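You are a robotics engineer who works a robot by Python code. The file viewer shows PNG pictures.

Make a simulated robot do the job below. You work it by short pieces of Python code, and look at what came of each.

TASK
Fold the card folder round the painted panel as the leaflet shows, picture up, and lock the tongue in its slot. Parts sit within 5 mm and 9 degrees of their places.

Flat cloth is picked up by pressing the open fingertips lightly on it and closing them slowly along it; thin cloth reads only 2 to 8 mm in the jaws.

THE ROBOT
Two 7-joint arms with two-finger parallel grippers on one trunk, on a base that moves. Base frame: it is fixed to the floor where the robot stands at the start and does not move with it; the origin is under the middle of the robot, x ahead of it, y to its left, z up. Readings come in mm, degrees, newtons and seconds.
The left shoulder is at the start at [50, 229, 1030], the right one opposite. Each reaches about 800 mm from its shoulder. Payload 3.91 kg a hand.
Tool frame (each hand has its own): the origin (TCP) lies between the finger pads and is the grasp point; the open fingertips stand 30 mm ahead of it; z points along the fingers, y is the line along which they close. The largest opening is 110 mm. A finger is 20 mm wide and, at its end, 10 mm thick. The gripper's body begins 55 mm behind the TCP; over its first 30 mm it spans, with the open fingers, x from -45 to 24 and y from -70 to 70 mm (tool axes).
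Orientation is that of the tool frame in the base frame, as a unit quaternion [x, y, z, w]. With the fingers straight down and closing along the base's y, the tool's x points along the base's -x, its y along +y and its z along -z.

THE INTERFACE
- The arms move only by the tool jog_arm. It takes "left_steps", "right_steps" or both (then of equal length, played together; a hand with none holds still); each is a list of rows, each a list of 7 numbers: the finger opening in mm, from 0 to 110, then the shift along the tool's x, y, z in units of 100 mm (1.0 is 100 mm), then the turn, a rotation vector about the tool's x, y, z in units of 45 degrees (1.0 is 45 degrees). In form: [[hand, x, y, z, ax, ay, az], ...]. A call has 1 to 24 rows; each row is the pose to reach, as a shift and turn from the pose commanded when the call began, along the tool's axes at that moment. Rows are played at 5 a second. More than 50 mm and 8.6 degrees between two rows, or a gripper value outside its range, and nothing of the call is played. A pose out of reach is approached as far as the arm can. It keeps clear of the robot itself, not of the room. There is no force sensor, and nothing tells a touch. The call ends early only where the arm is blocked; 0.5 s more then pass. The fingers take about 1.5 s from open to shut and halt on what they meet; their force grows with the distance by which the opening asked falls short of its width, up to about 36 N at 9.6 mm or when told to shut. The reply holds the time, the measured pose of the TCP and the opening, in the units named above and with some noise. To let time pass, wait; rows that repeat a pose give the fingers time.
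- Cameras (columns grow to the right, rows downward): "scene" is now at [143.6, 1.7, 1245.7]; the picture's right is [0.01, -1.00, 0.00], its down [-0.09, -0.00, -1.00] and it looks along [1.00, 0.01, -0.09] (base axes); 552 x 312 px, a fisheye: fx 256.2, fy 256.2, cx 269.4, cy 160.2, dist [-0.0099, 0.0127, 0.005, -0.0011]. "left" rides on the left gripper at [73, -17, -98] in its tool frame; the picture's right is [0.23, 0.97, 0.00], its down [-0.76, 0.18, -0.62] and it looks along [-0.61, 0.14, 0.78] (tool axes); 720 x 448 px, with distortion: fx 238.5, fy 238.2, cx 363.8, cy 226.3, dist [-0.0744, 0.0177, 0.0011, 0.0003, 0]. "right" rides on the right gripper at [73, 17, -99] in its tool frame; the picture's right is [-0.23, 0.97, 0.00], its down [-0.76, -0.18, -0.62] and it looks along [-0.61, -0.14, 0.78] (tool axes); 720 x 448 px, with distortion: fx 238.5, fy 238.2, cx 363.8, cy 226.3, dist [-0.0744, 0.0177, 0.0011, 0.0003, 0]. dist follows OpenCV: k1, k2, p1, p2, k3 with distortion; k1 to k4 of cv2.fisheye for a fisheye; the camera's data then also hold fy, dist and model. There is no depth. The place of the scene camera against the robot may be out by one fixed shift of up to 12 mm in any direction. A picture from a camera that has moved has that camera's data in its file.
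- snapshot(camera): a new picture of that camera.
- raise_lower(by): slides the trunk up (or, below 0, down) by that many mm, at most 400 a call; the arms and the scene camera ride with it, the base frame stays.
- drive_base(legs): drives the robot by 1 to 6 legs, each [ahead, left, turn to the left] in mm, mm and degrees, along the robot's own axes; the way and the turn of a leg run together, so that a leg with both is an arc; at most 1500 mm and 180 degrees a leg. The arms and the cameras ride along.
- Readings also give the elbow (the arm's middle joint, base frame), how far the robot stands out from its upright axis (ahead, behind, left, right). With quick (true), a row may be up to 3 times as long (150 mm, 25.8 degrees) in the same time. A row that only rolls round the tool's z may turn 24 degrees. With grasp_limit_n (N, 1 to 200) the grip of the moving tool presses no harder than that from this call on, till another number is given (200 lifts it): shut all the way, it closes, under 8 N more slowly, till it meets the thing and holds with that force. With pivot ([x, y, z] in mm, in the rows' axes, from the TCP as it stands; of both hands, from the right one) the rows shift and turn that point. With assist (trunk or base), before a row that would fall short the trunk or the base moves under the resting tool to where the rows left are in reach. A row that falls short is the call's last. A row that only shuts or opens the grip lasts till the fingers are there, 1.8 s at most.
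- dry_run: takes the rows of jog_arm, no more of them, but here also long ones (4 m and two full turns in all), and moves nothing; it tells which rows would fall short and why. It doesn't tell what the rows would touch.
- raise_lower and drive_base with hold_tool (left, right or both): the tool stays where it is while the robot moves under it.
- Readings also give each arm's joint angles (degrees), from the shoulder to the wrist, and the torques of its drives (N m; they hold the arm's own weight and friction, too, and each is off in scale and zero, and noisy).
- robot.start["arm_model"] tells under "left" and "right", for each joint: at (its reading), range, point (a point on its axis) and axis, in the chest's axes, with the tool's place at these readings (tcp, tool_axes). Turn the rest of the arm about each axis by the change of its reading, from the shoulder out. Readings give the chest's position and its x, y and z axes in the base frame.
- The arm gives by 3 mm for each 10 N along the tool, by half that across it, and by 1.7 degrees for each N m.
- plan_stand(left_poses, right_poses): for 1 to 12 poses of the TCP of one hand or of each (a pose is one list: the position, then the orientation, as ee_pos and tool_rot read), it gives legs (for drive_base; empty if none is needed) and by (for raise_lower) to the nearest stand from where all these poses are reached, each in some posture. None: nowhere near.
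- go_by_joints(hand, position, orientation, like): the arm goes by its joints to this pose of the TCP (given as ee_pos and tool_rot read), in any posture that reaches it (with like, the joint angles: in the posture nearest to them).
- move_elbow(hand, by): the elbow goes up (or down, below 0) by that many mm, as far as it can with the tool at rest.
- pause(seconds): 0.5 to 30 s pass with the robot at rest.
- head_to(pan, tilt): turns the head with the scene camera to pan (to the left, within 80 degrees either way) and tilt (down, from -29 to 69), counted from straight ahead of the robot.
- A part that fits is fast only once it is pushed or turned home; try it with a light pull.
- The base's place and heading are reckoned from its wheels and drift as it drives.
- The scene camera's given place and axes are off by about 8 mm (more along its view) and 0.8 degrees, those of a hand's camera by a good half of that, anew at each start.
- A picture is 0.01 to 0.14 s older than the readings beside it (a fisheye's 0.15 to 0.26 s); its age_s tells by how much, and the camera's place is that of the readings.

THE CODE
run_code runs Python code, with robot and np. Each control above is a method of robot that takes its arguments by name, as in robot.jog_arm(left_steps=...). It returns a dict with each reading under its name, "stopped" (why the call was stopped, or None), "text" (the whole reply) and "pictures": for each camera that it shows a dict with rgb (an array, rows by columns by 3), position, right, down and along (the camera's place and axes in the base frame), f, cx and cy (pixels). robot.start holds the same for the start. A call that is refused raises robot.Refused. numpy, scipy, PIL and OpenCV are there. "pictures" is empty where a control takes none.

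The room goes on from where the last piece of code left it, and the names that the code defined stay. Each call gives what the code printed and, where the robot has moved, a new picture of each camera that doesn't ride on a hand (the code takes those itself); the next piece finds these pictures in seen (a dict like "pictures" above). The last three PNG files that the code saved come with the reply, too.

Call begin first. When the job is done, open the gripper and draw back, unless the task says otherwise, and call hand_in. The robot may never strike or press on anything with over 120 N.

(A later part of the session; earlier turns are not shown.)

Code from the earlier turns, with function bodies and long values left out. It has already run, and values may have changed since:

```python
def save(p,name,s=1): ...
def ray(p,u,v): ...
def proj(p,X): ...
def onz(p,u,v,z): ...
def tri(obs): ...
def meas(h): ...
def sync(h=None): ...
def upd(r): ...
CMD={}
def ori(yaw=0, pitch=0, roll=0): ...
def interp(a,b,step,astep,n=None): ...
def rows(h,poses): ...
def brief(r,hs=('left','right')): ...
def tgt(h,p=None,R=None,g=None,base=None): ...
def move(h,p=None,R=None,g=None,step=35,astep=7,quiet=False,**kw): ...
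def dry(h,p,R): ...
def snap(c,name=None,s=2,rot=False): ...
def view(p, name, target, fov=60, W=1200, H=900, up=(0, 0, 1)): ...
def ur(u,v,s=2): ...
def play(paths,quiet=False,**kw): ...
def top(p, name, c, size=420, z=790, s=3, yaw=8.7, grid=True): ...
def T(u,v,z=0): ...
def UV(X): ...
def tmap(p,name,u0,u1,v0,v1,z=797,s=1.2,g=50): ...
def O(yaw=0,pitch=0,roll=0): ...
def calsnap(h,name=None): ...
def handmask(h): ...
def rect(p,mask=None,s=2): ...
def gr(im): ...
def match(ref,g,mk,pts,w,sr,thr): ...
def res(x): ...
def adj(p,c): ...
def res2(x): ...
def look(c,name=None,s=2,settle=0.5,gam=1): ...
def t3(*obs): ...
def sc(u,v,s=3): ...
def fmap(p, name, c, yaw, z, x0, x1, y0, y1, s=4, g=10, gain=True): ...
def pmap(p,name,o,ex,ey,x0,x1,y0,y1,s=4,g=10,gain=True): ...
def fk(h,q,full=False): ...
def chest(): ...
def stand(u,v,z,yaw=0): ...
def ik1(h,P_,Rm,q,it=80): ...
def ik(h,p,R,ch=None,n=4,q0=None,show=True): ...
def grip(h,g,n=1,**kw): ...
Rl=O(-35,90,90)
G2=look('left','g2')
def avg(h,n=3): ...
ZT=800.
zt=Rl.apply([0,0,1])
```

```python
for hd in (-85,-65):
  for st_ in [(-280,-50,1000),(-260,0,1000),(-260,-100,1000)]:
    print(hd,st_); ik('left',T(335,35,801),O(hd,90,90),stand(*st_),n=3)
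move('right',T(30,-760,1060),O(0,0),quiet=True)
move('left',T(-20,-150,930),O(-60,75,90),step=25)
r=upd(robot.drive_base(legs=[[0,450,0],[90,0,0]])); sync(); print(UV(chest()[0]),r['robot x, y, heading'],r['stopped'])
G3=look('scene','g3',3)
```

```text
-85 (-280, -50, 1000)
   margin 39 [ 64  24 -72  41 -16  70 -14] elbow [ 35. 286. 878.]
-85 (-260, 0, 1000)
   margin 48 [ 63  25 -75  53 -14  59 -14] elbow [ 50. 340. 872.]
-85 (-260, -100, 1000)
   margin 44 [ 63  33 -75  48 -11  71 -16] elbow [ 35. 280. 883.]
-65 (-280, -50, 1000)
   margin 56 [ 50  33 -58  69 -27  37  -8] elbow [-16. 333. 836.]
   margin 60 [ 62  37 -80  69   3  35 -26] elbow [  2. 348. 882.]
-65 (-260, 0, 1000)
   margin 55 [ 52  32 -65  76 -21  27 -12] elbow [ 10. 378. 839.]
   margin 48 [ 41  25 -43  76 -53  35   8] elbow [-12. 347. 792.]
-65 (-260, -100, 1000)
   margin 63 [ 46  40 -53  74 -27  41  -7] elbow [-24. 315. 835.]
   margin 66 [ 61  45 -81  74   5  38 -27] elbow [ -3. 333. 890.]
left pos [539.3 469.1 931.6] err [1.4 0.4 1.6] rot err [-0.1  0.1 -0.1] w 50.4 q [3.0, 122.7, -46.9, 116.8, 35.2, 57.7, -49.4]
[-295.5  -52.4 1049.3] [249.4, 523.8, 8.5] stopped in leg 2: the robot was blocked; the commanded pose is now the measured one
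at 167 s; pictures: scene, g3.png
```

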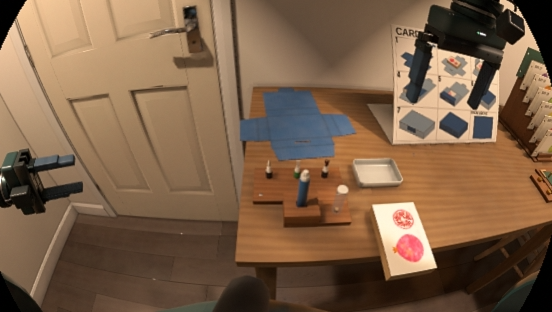

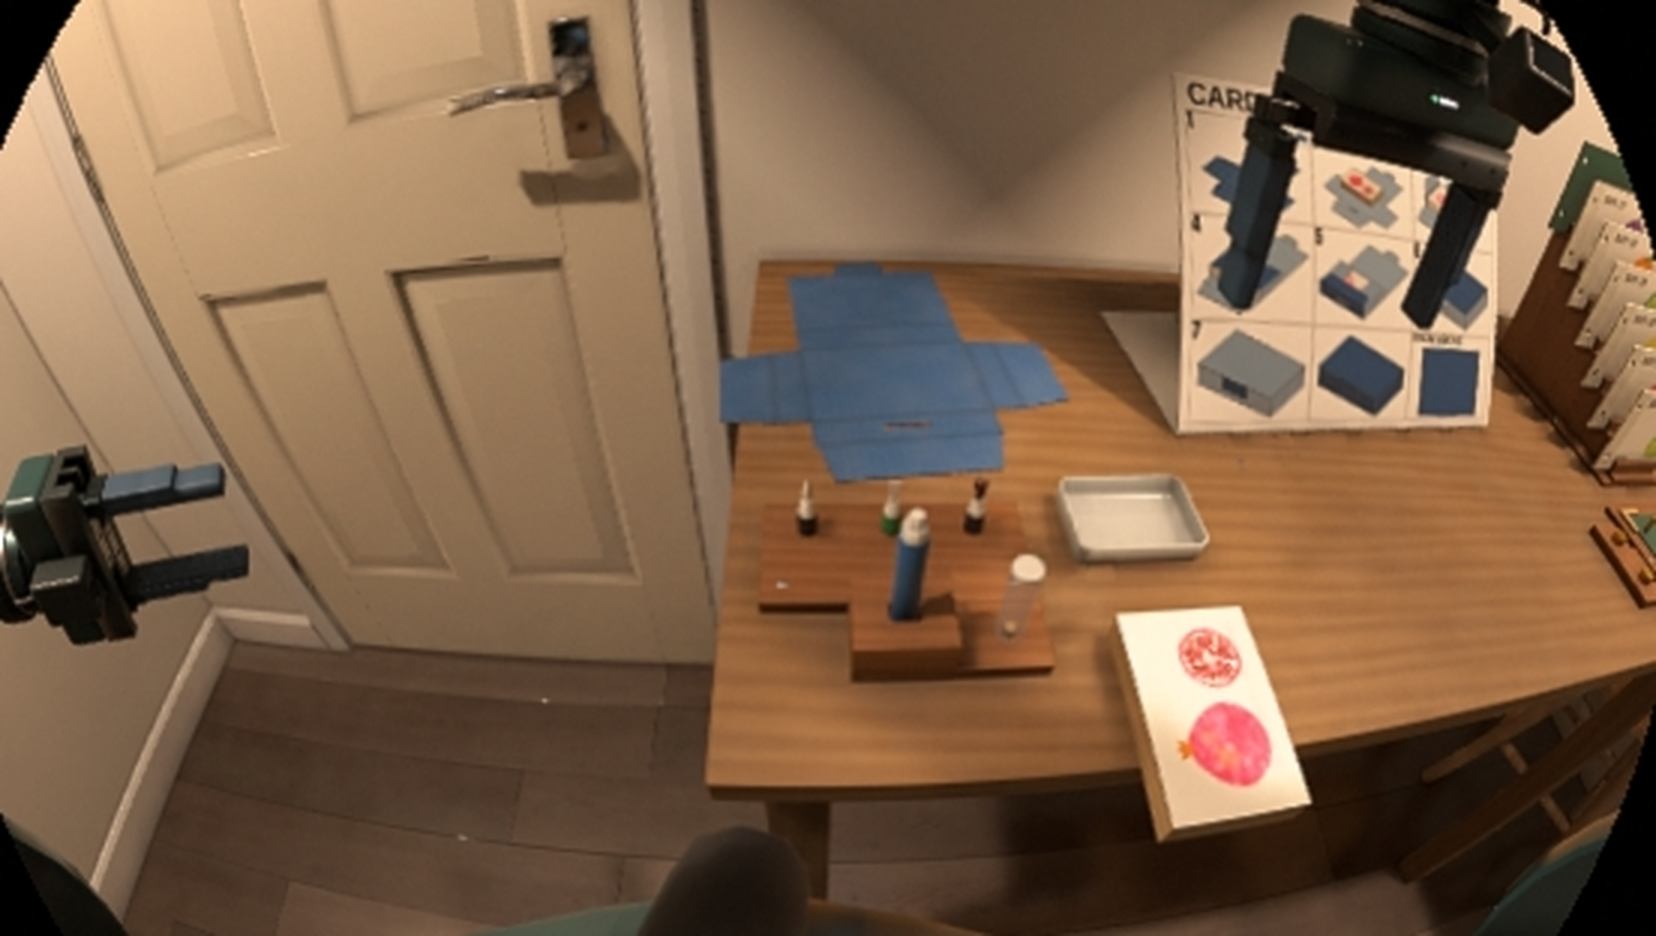

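```python
print(r['text'])
CMD['left'][2]=50
for hd in (-80,-65):
    ik('left',T(335,35,801),O(hd,90,90),n=2)
    dry('left',T(320,60,815),O(hd,90,90))
```

```text
clock: 166.6
left_ee_pos: [543.1, 920.6, 930.8]
left_tool_rot: [0.749, 0.263, 0.201, 0.574]
left_gripper_width: 50.4
left_joint angles: [3.0, 122.7, -47.0, 116.9, 35.2, 57.6, -49.5]
left_joint torques: [4.58, 9.49, 3.96, -2.61, 0.69, 0.52, -0.15]
left_elbow: [231.0, 1024.7, 1205.6]
right_ee_pos: [685.5, 326.0, 1058.1]
right_tool_rot: [-0.074, 0.997, 0.001, 0.002]
right_gripper_width: 109.8
right_joint angles: [140.9, 52.9, -117.5, 104.8, -58.6, 97.2, -133.2]
right_joint torques: [8.55, -4.65, 6.02, -2.77, 0.02, -0.01, -0.09]
right_elbow: [502.2, 91.1, 1200.1]
trunk travel left (down, up): [-269.0, 234.0]
robot x, y, heading: [249.4, 523.8, 8.5]
stands out: [448.0, 295.0, 567.0, 537.0]
chest position: [250.8, 523.5, 1049.3]
chest axes: [[0.9887, 0.1502, -0.0003], [-0.1502, 0.9887, 0.0], [0.0003, 0.0, 1.0]]
head pan, tilt: [0.1, 45.0]
stopped in leg 2: the robot was blocked; the commanded pose is now the measured one
   margin 25 [ 57  15 -50  27 -35  74 -17] elbow [ 17. 240. 895.]
every row is in reach
   margin 52 [ 54  29 -70  55  -8  43 -24] elbow [-13. 310. 892.]
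   margin 45 [ 43  22 -40  55 -45  49  -8] elbow [-34. 279. 846.]
every row is in reach
at 167 s; pictures: scene
```

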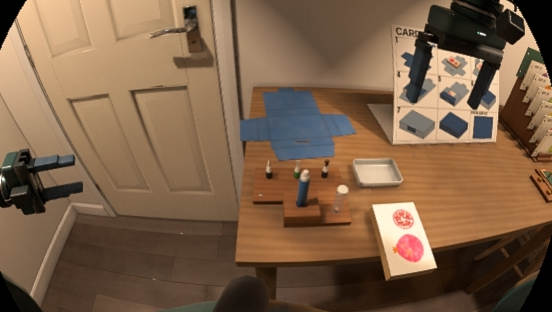

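```python
r=upd(robot.drive_base(legs=[[-15,0,0]])); sync(); CMD['left'][2]=50; print(UV(chest()[0]))
r=upd(robot.head_to(pan=0,tilt=38))
move('left',T(300,90,890),O(-62,75,90))
H1=look('left','h1'); H2=look('scene','h2',3)
tmap(H1,'hm',200,580,-300,60,z=ZT+1,s=3,g=20);
```

```text
[-310.   -52.5 1050.1]
left pos [818.7 754.1 889.2] err [ 0.8 -0.2 -0.8] rot err [ 0.  -0.1 -0. ] w 50.4 q [51.7, 41.4, -48.7, 80.0, -62.4, 41.9, 29.8]
at 173 s; pictures: scene, h1.png, h2.png, hm.png
```

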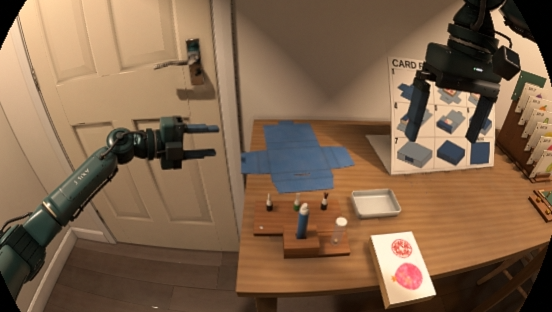

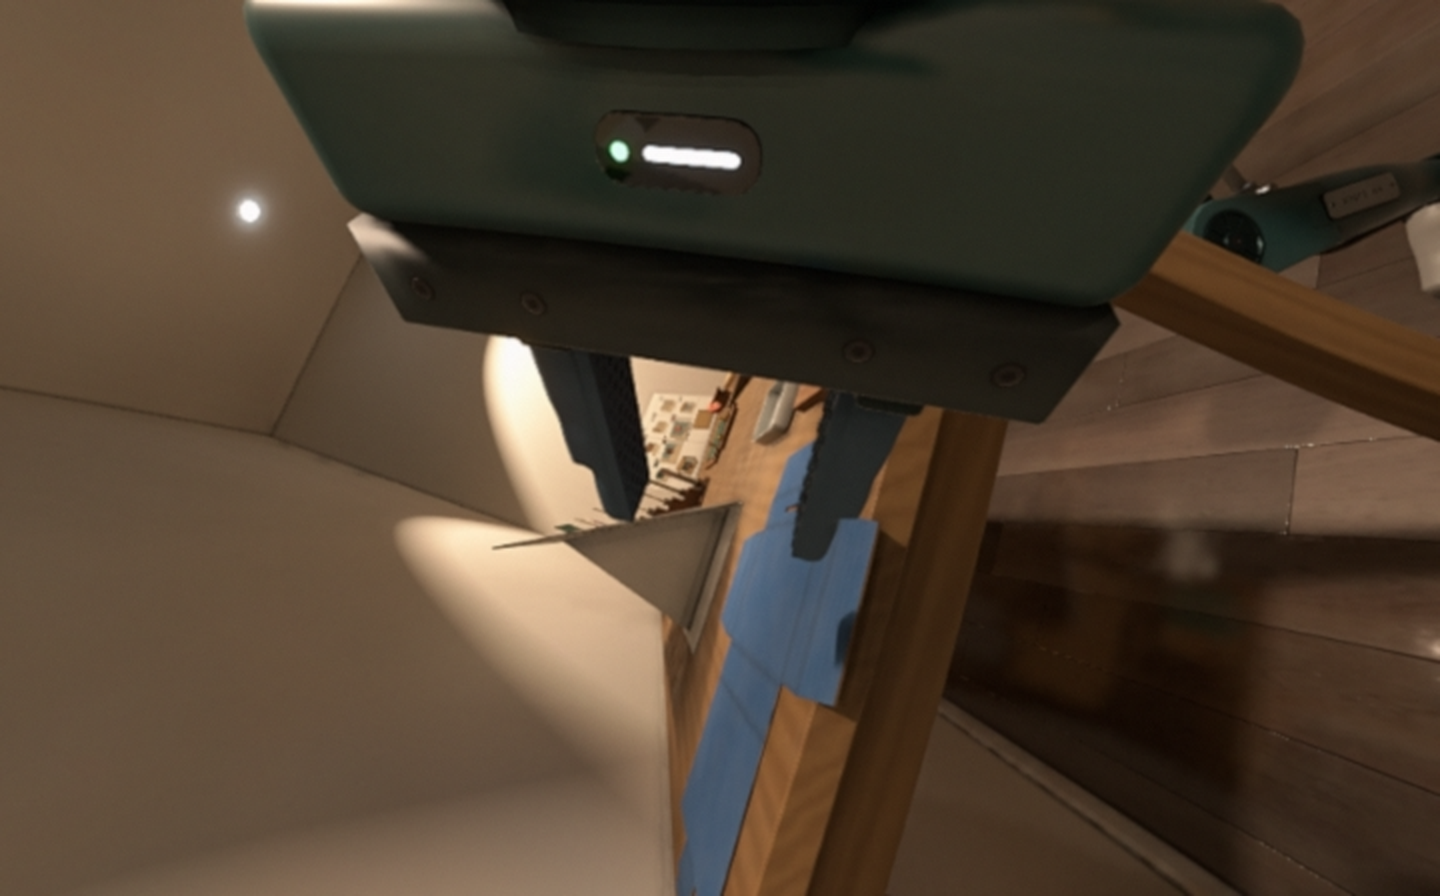

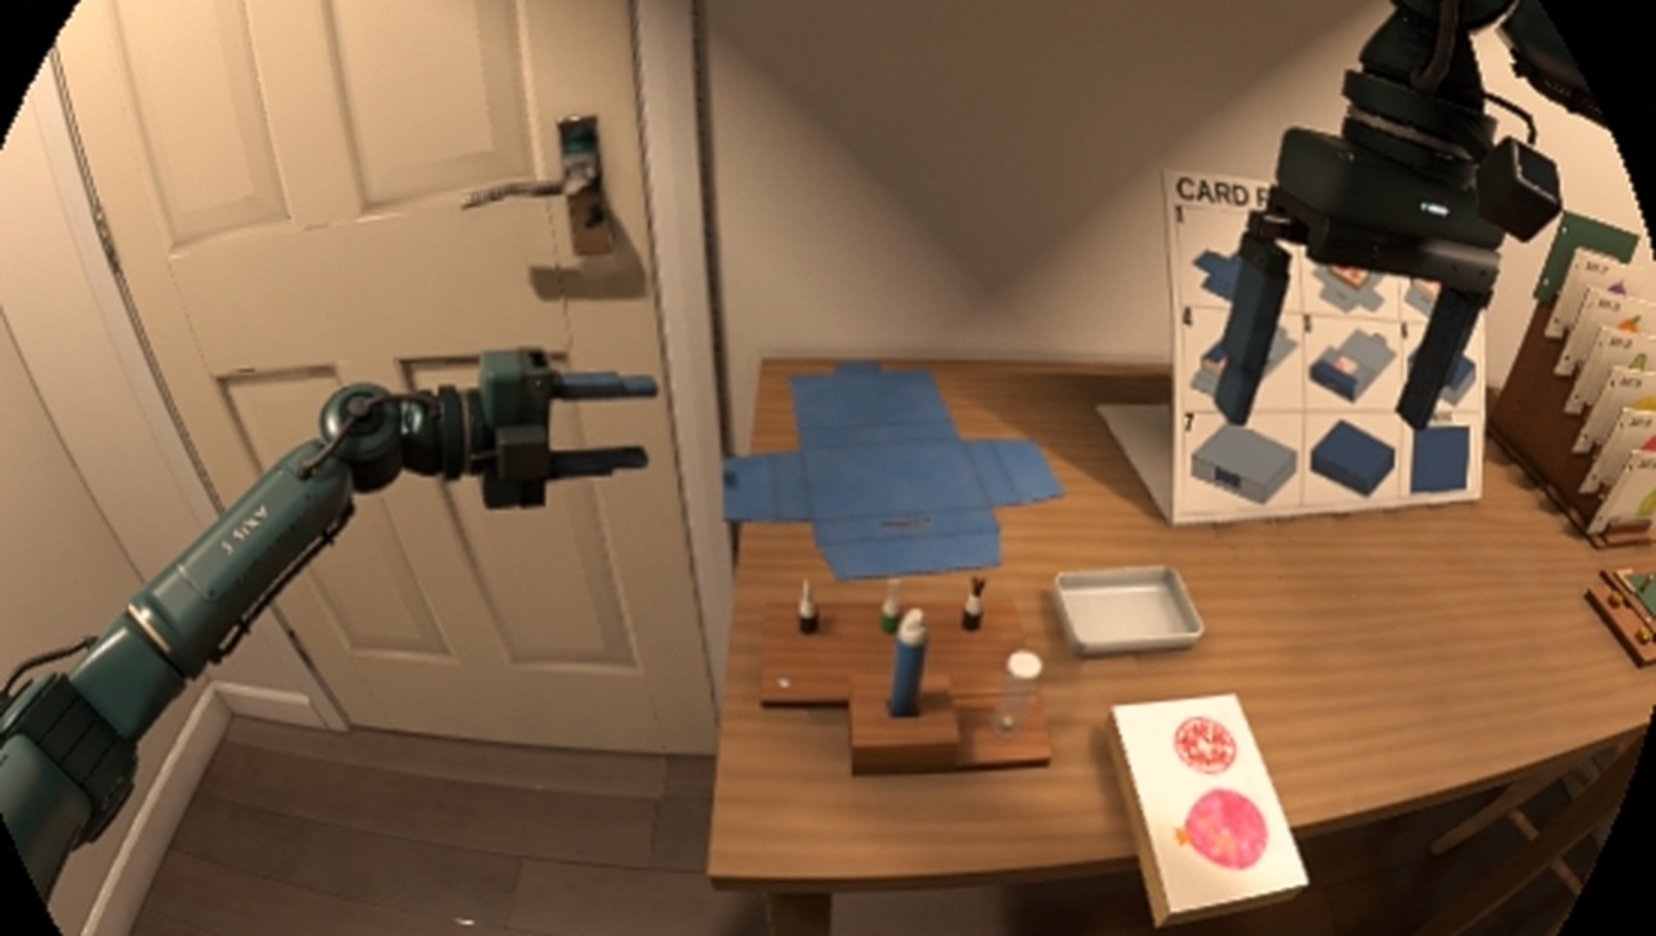

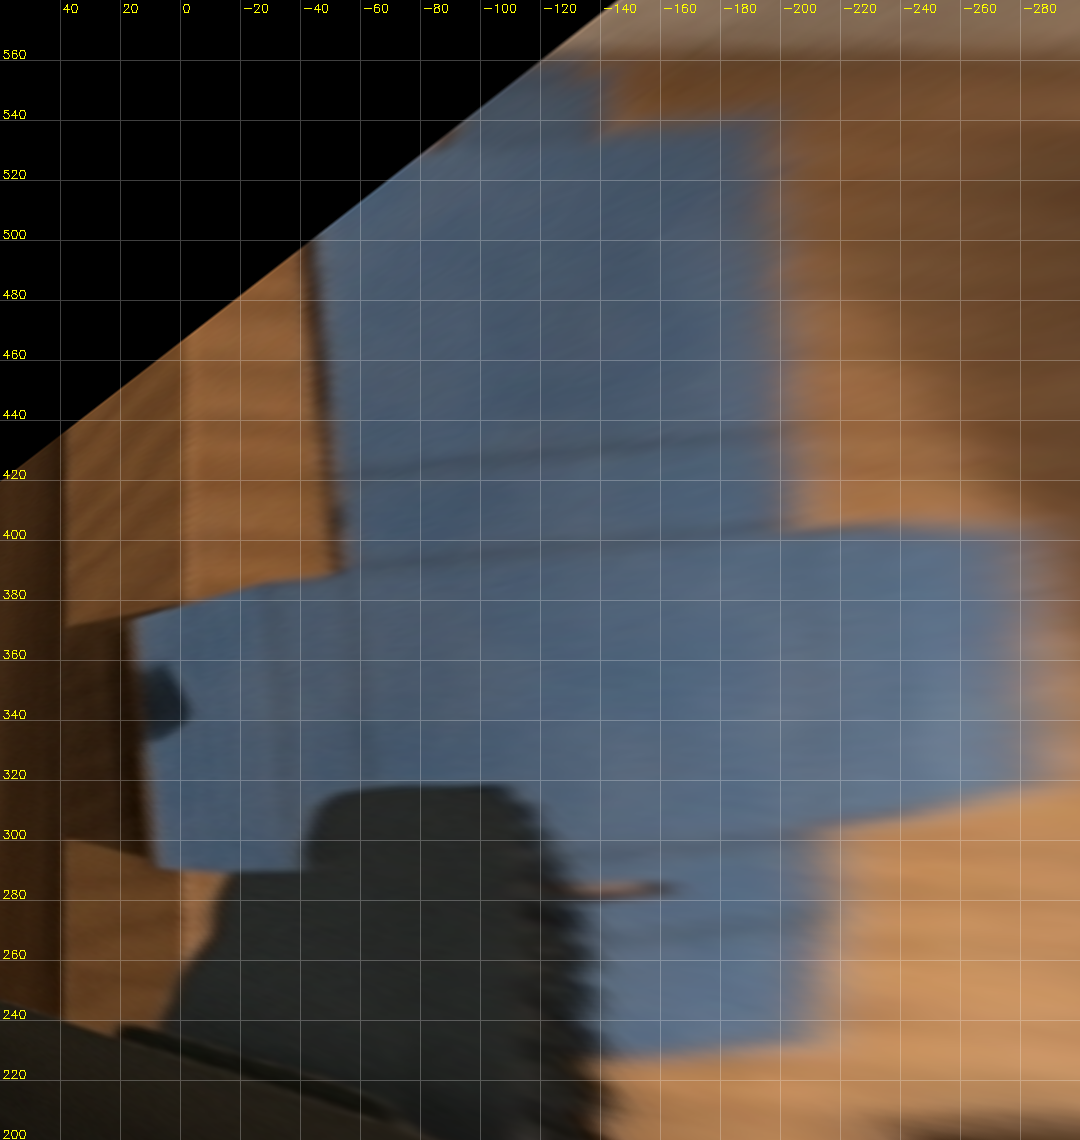

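```python
move('left',T(325,70,840),O(-68,90,90),g=40,step=20)
H3=look('left','h3')
move('left',T(325,65,790),step=20)
H4=look('left','h4')
```

```text
left pos [846.1 737.9 839.3] err [ 0.4 -0.5 -0.7] rot err [ 0.2  0.  -0.2] w 40.4 q [46.2, 24.5, -36.4, 54.6, -47.8, 56.5, -2.0]
left pos [847.3 733.6 790.8] err [0.9 0.2 0.8] rot err [ 0.1 -0.1 -0.1] w 40.4 q [45.3, 20.0, -35.5, 44.6, -46.7, 60.4, -10.7]
at 177 s; pictures: scene, h3.png, h4.png
```

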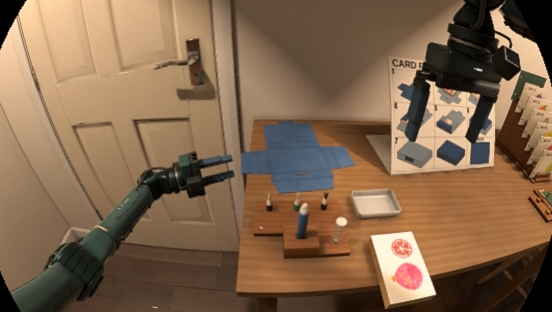

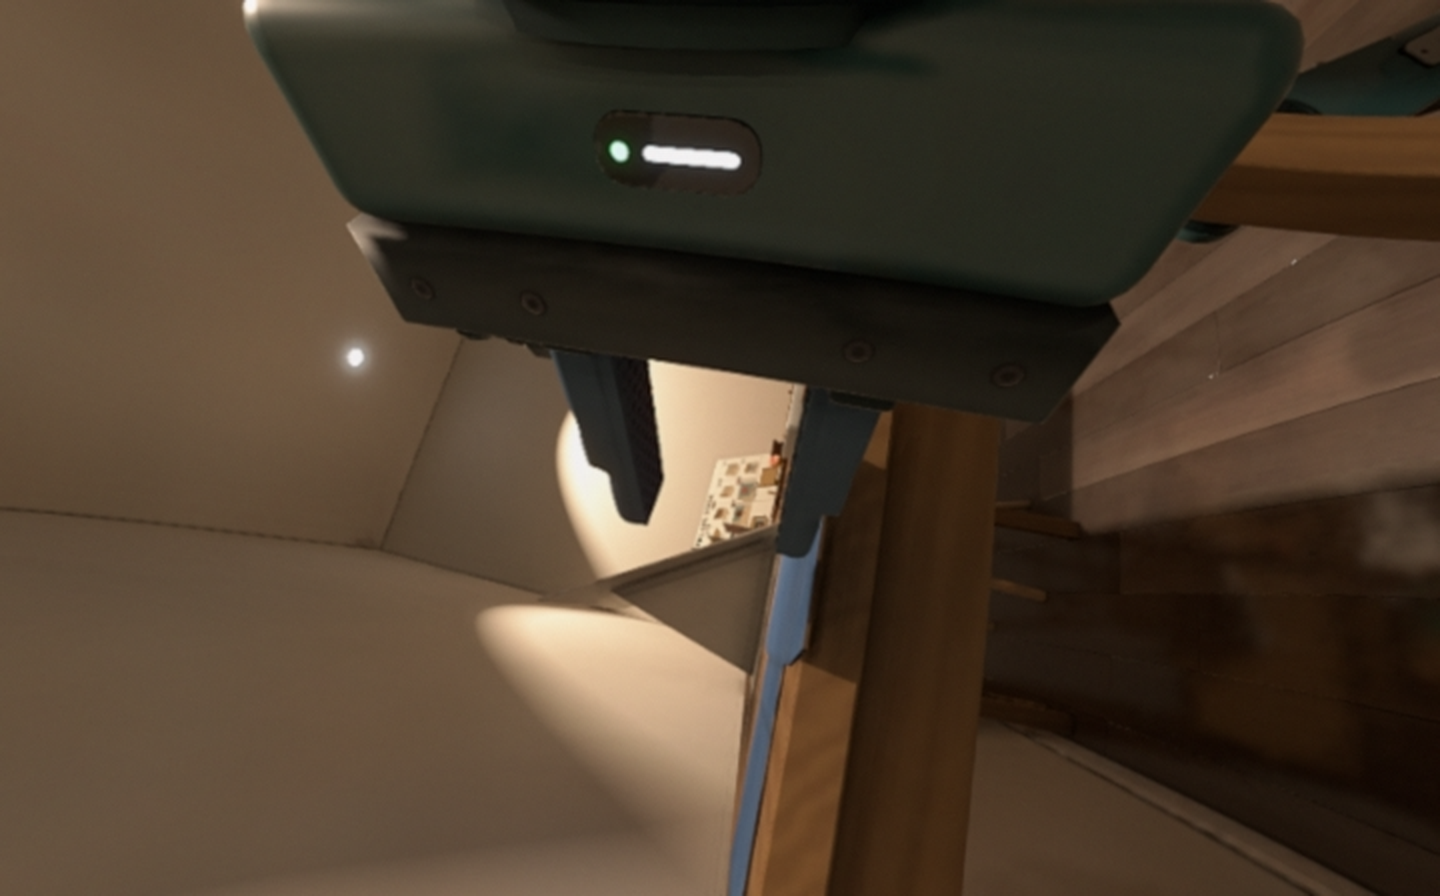

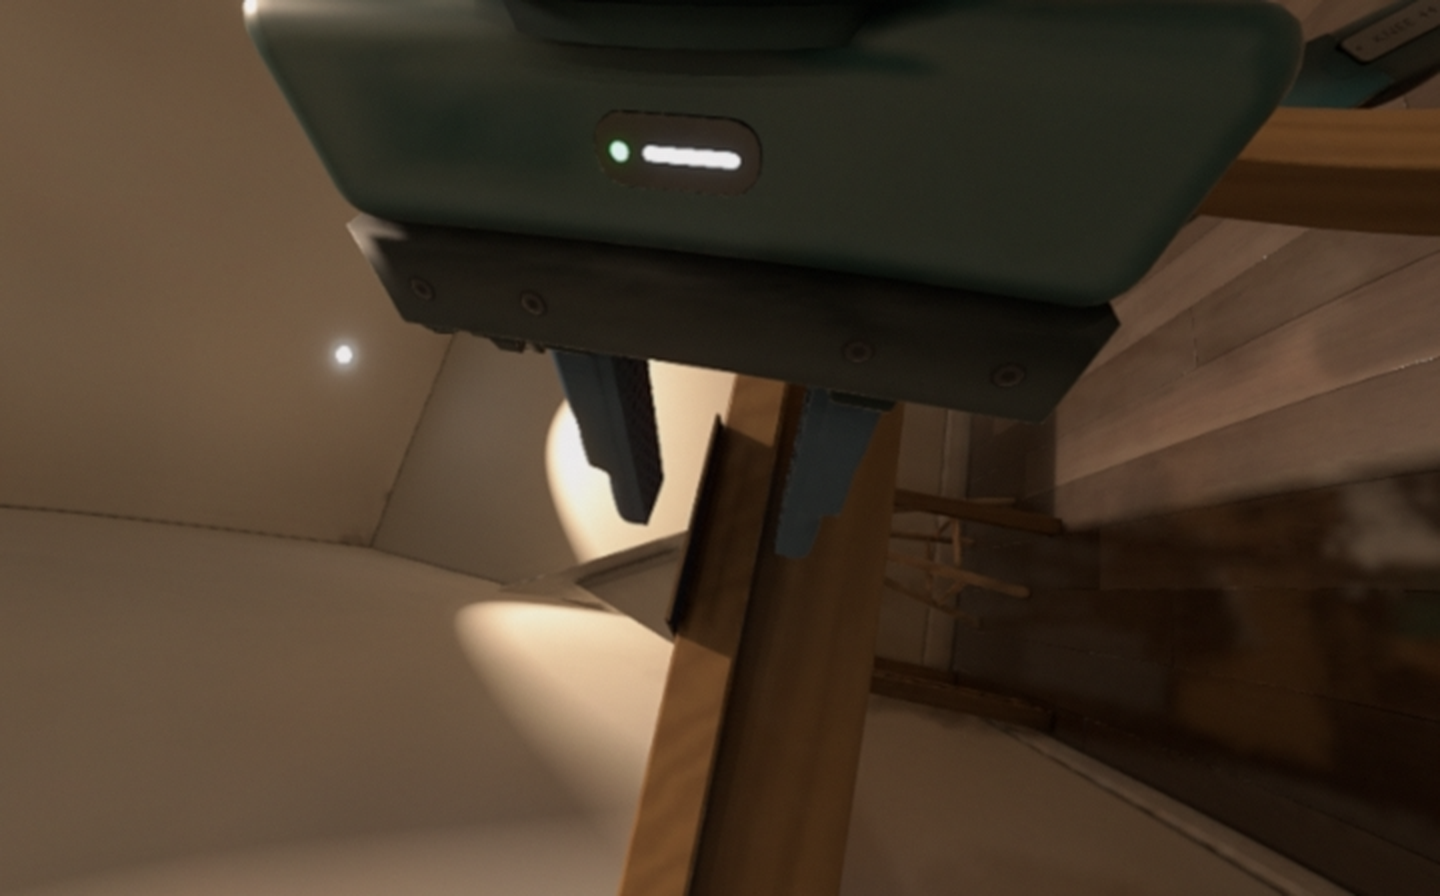

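```python
print('near',t3((H1,*ur(879,522)),(H4,*ur(719,415))))
print('far',t3((H1,*ur(836,706)),(H4,*ur(668,624)),(H3,*ur(805,649))))
# table side edge: intersect planes of the edge seen in H1 and H4
def plane(p,a,b):
    o,d1=ray(p,*a);o,d2=ray(p,*b);n=np.cross(d1,d2);n/=np.linalg.norm(n);return n,n@o
def line_at_u(pls,u):
    eu=T(1,0,0)-T(0,0,0); A=[n for n,d in pls]+[eu]; b=[d for n,d in pls]+[eu@T(u,0,0)]
    return UV(np.linalg.lstsq(np.array(A),np.array(b),rcond=None)[0])
pls=[plane(H1,ur(815,708),ur(760,890)),plane(H4,ur(736,380),ur(620,890)),plane(H3,ur(790,668),ur(755,890))]
print(line_at_u(pls,350),line_at_u(pls,450))
```

```text
near (array([290.4,   8.1, 800.9]), [0.3, 0.3])
far (array([373.6,  16.4, 801. ]), [0.8, 1.3, 1.1])
[350.1  -5.9 801.1] [450.   -4.4 800.3]
at 177 s; pictures: none, as the robot has not moved
```

```python
def dv(u,v,z=0): return T(u,v,z)-T(0,0,0)
Rf=O(-74,90,90)
move('left',T(320,50,801),Rf,g=20,step=15,quiet=True)
move('left',T(323.7,31,801),step=10)
H5=look('left','h5')
grip('left',0,2,grasp_limit_n=15)
move('left',T(320.7,61,801),step=8)
H6=look('left','h6'); H7=look('scene','h7',3)
```

```text
left pos [850.  701.8 800. ] err [-0.3  2.2 -1. ] rot err [0.2 0.1 0. ] w 19.5 q [49.5, 16.2, -37.8, 39.7, -47.4, 64.7, -10.6]
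left width 1.0
left pos [842.3 729.9 800.5] err [-0.5  1.1 -0.5] rot err [-0.1 -0.   0.1] w 0.9 q [49.0, 19.0, -37.0, 39.8, -46.5, 67.5, -10.7]
at 182 s; pictures: scene, h5.png, h6.png, h7.png
```

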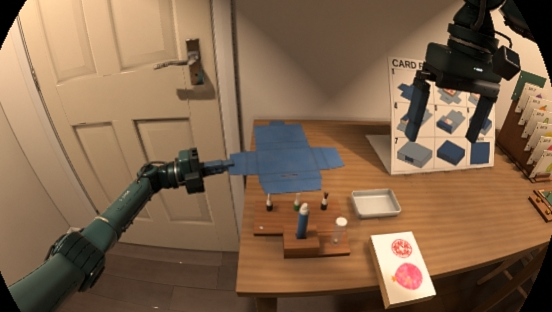

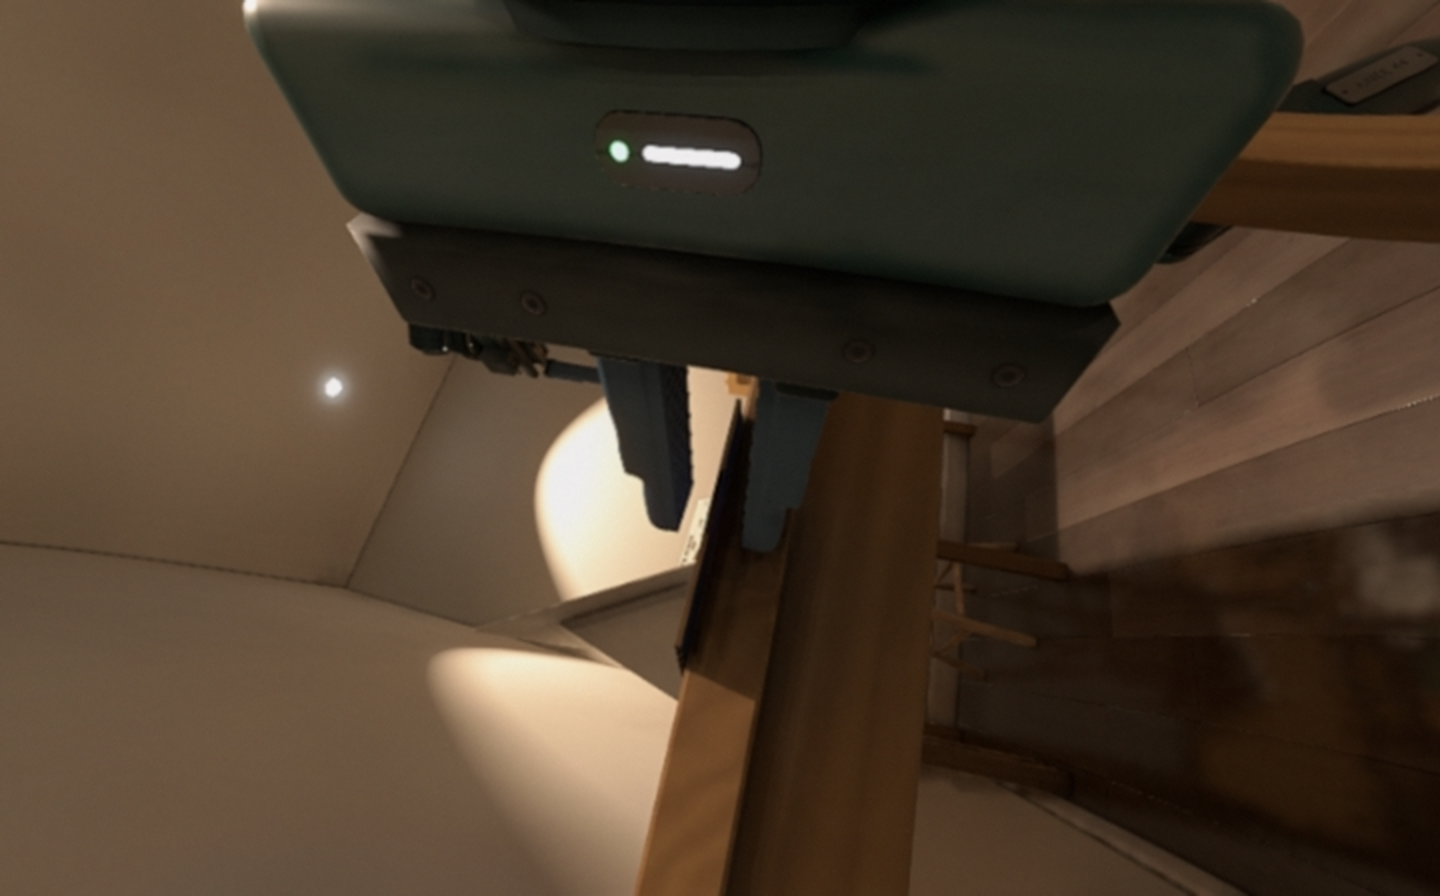

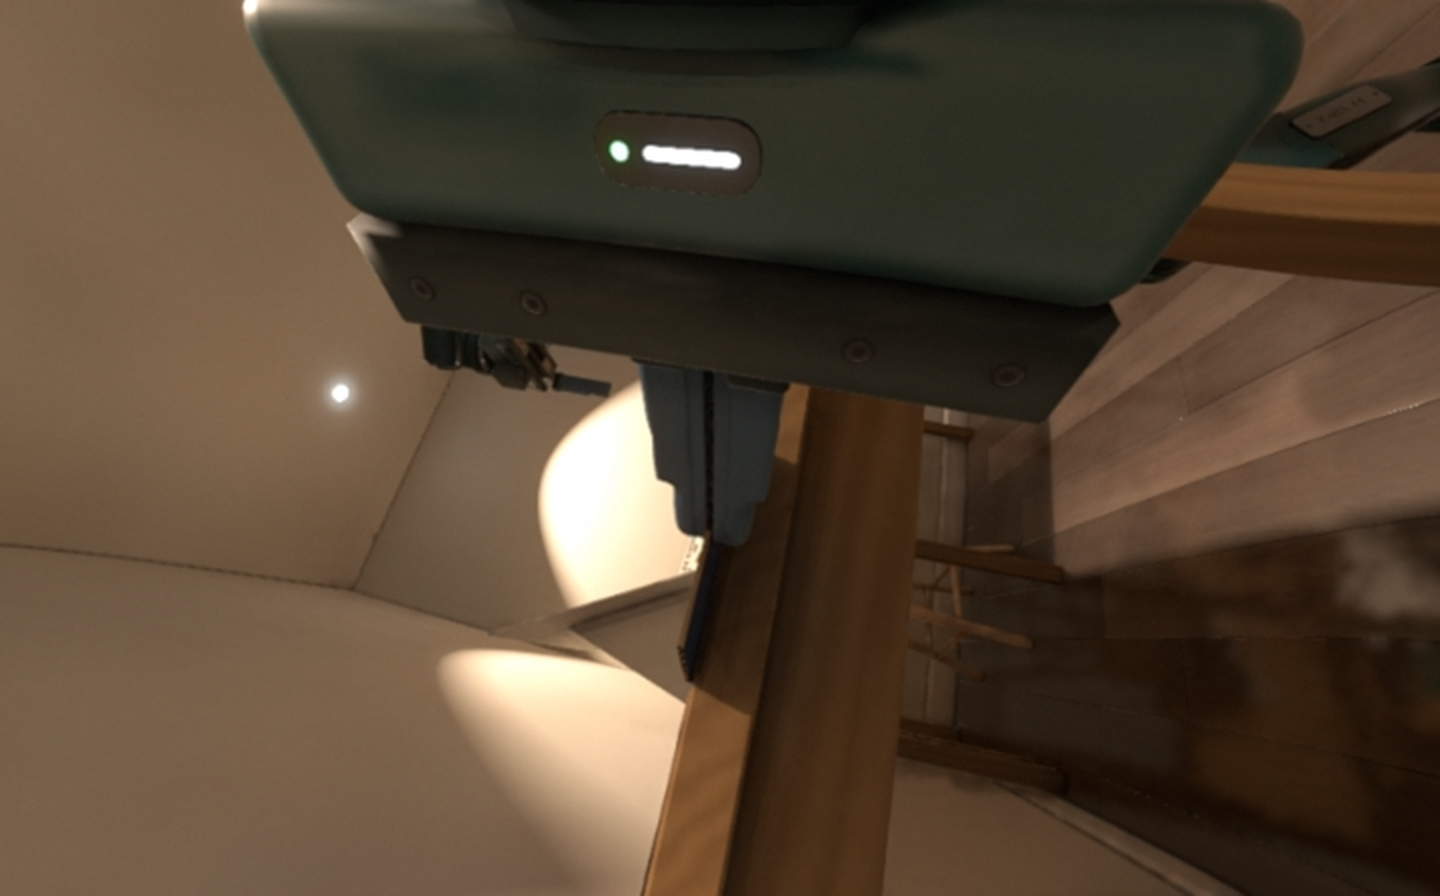

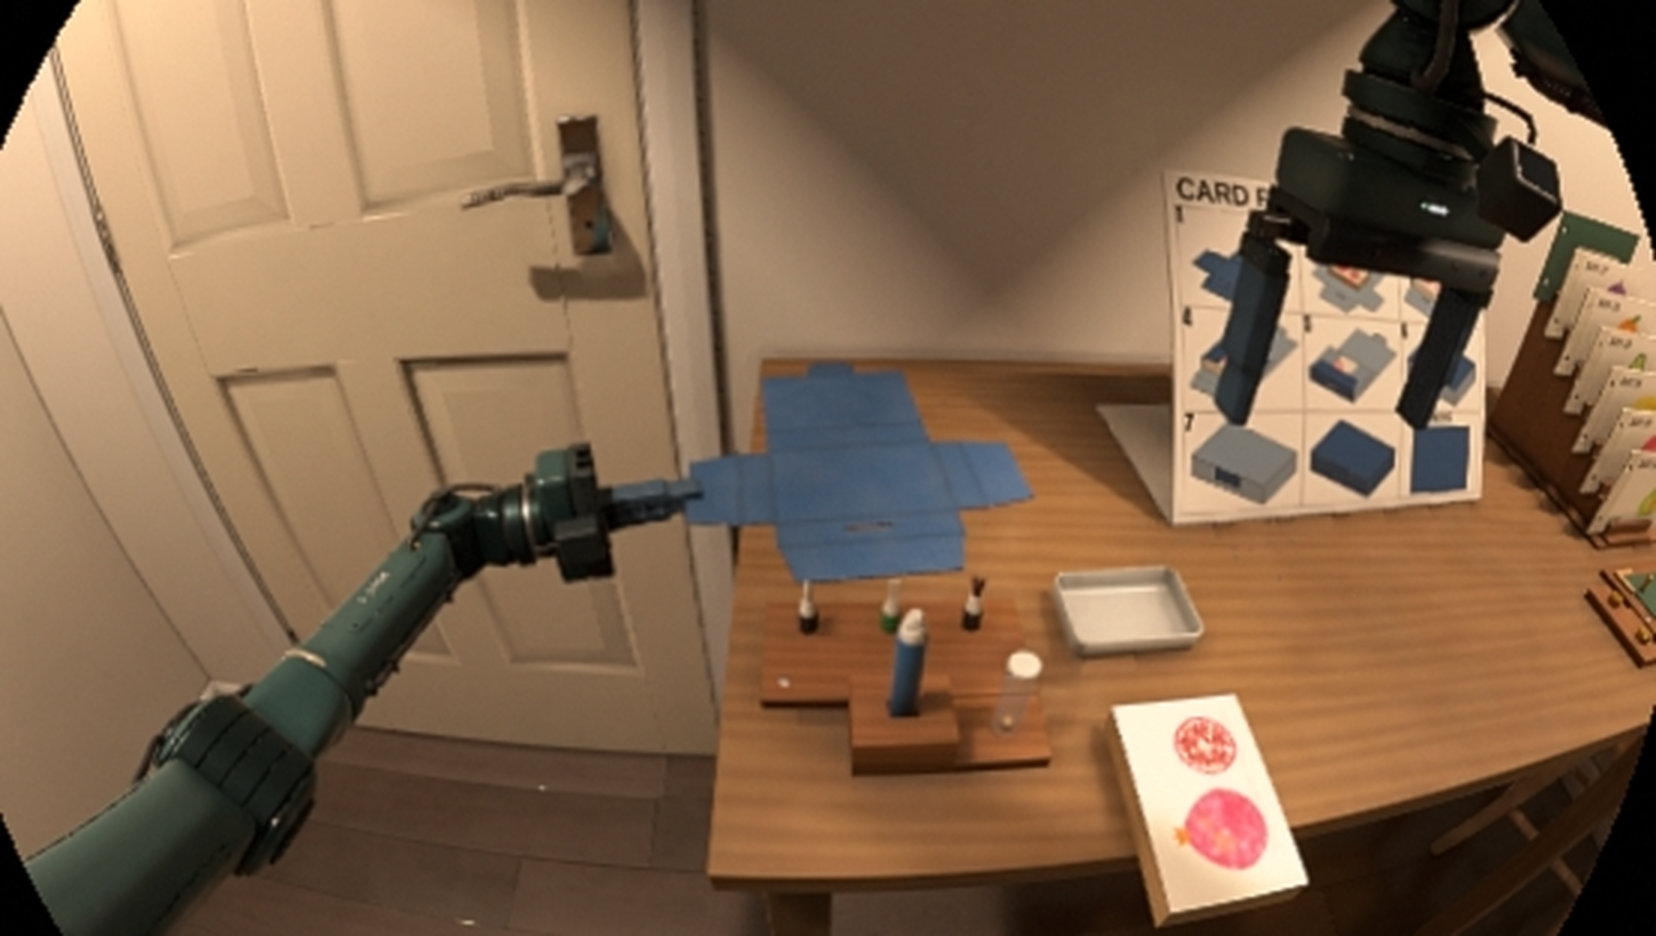

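```python
move('left',T(319.7,71,801),step=8,quiet=True)
grip('left',16,2)
move('left',T(323,42,801),step=10,quiet=True)
grip('left',0,2,grasp_limit_n=20)
move('left',T(323,42,826),step=5)
H6=look('left','h6'); H7=look('scene','h7',3)
```

```text
left width 15.9
left width 1.3
left pos [849.  712.1 824.8] err [ 1.1  1.7 -1.2] rot err [0.1 0.1 0.2] w 1.3 q [49.4, 19.4, -38.1, 45.6, -47.3, 63.3, -6.2]
at 188 s; pictures: scene, h6.png, h7.png
```

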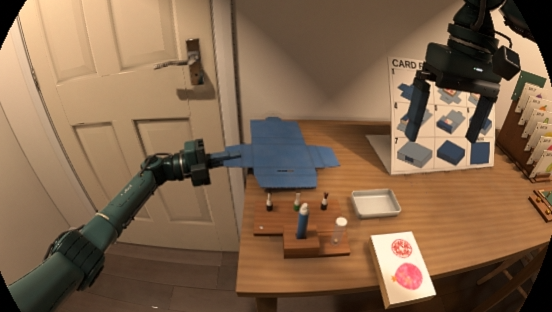

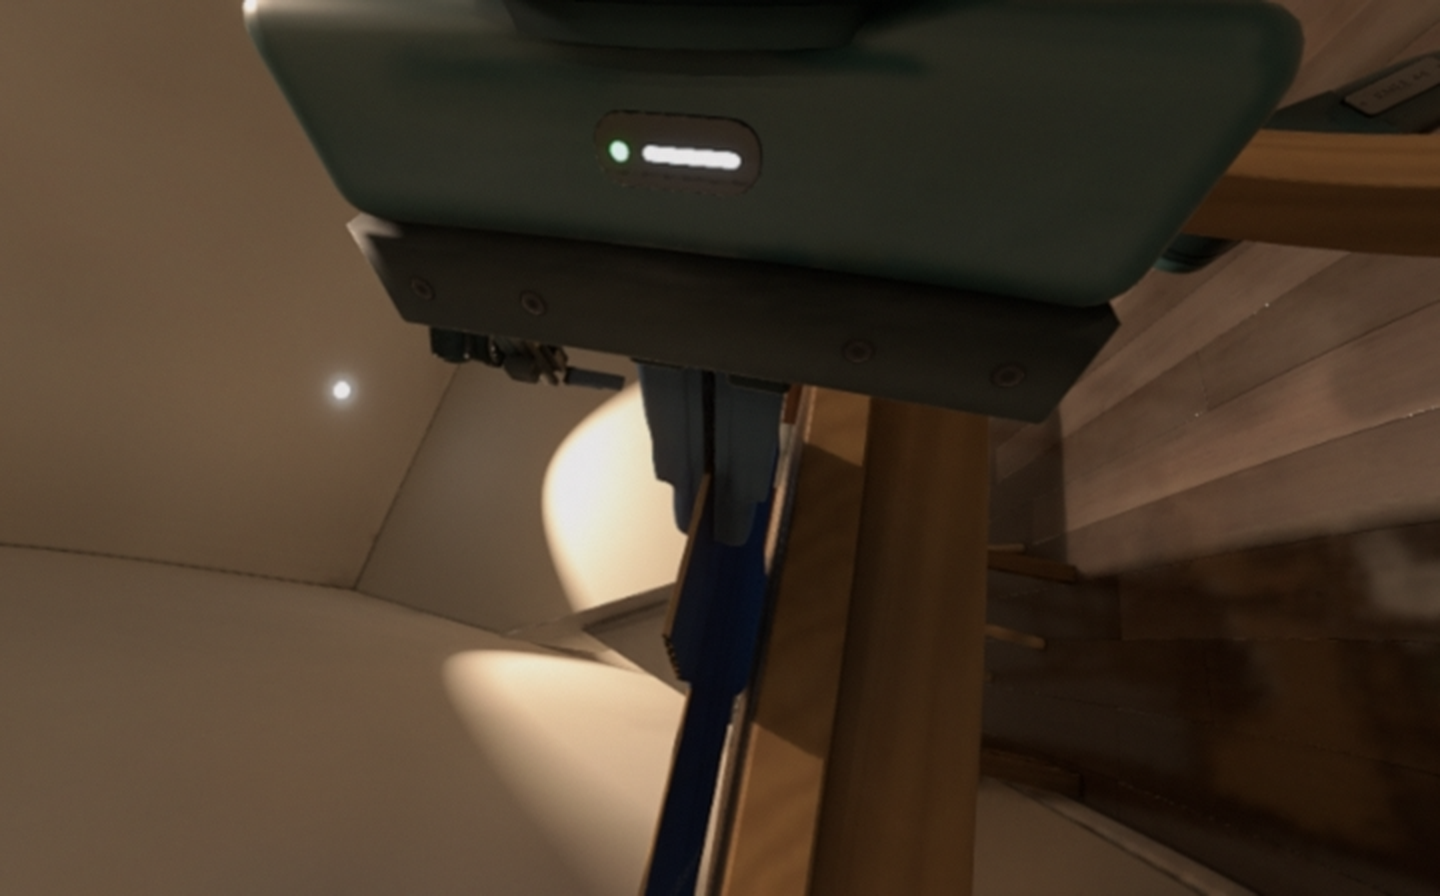

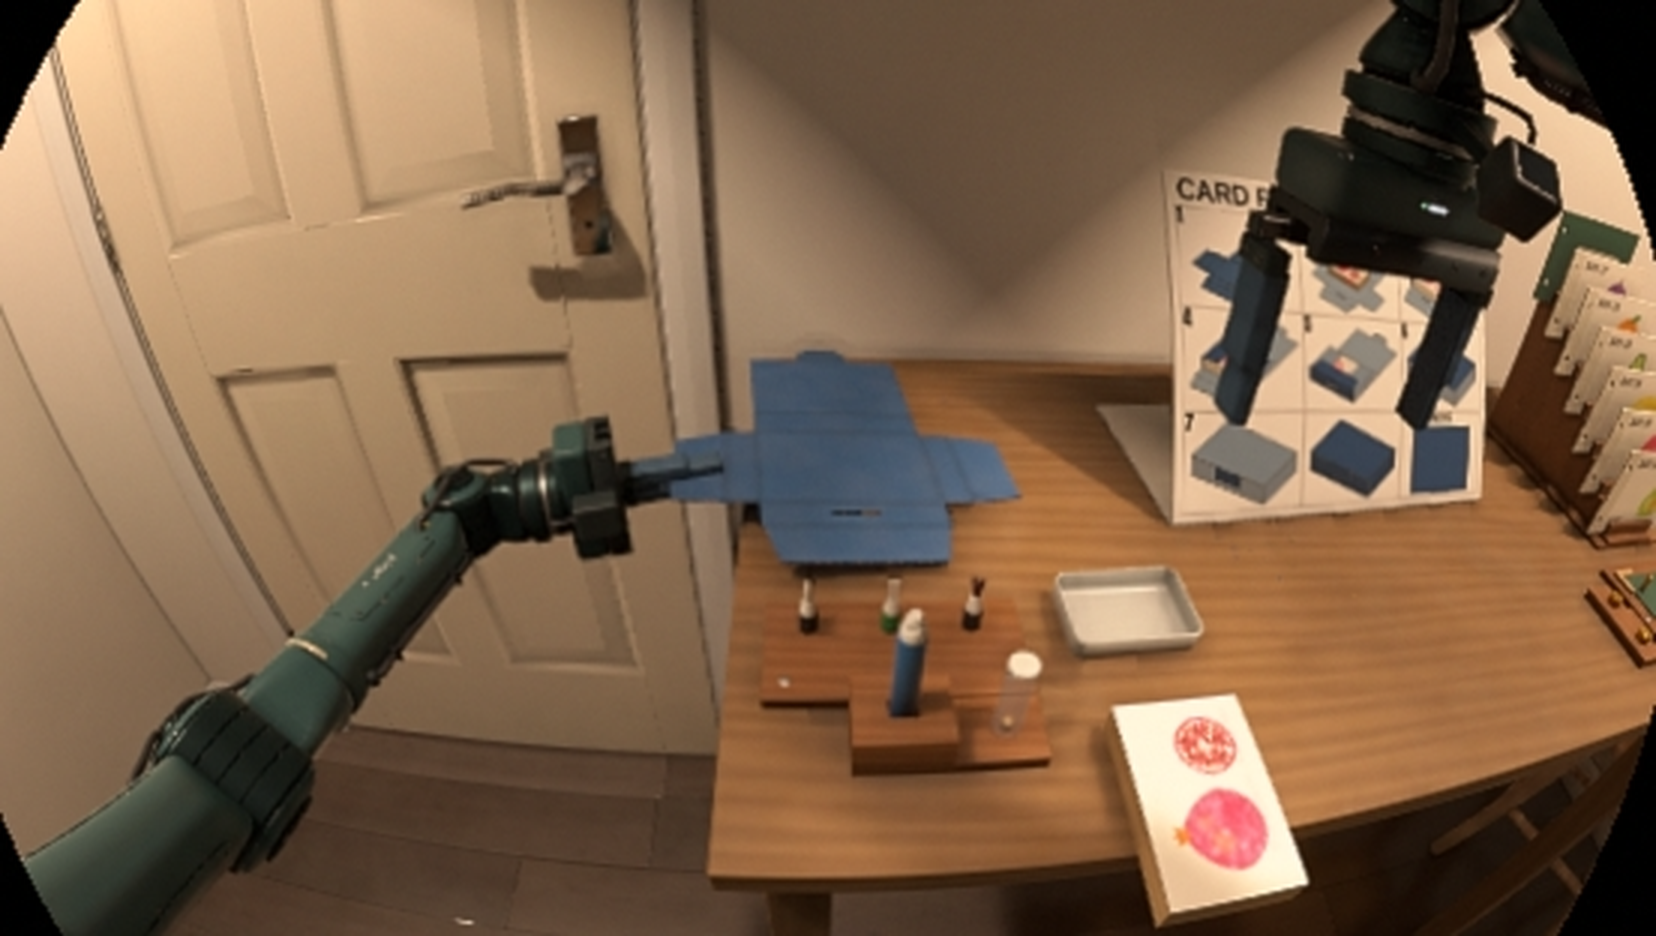

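```python
move('left',T(320,42,876),step=6)
H6=look('left','h6',gam=0.7); H7=look('scene','h7',3)
```

```text
left pos [845.9 710.1 875.4] err [ 0.9  0.2 -0.6] rot err [0.1 0.1 0.2] w 1.3 q [50.5, 23.7, -39.1, 56.2, -48.2, 58.9, 2.7]
at 192 s; pictures: scene, h6.png, h7.png
```

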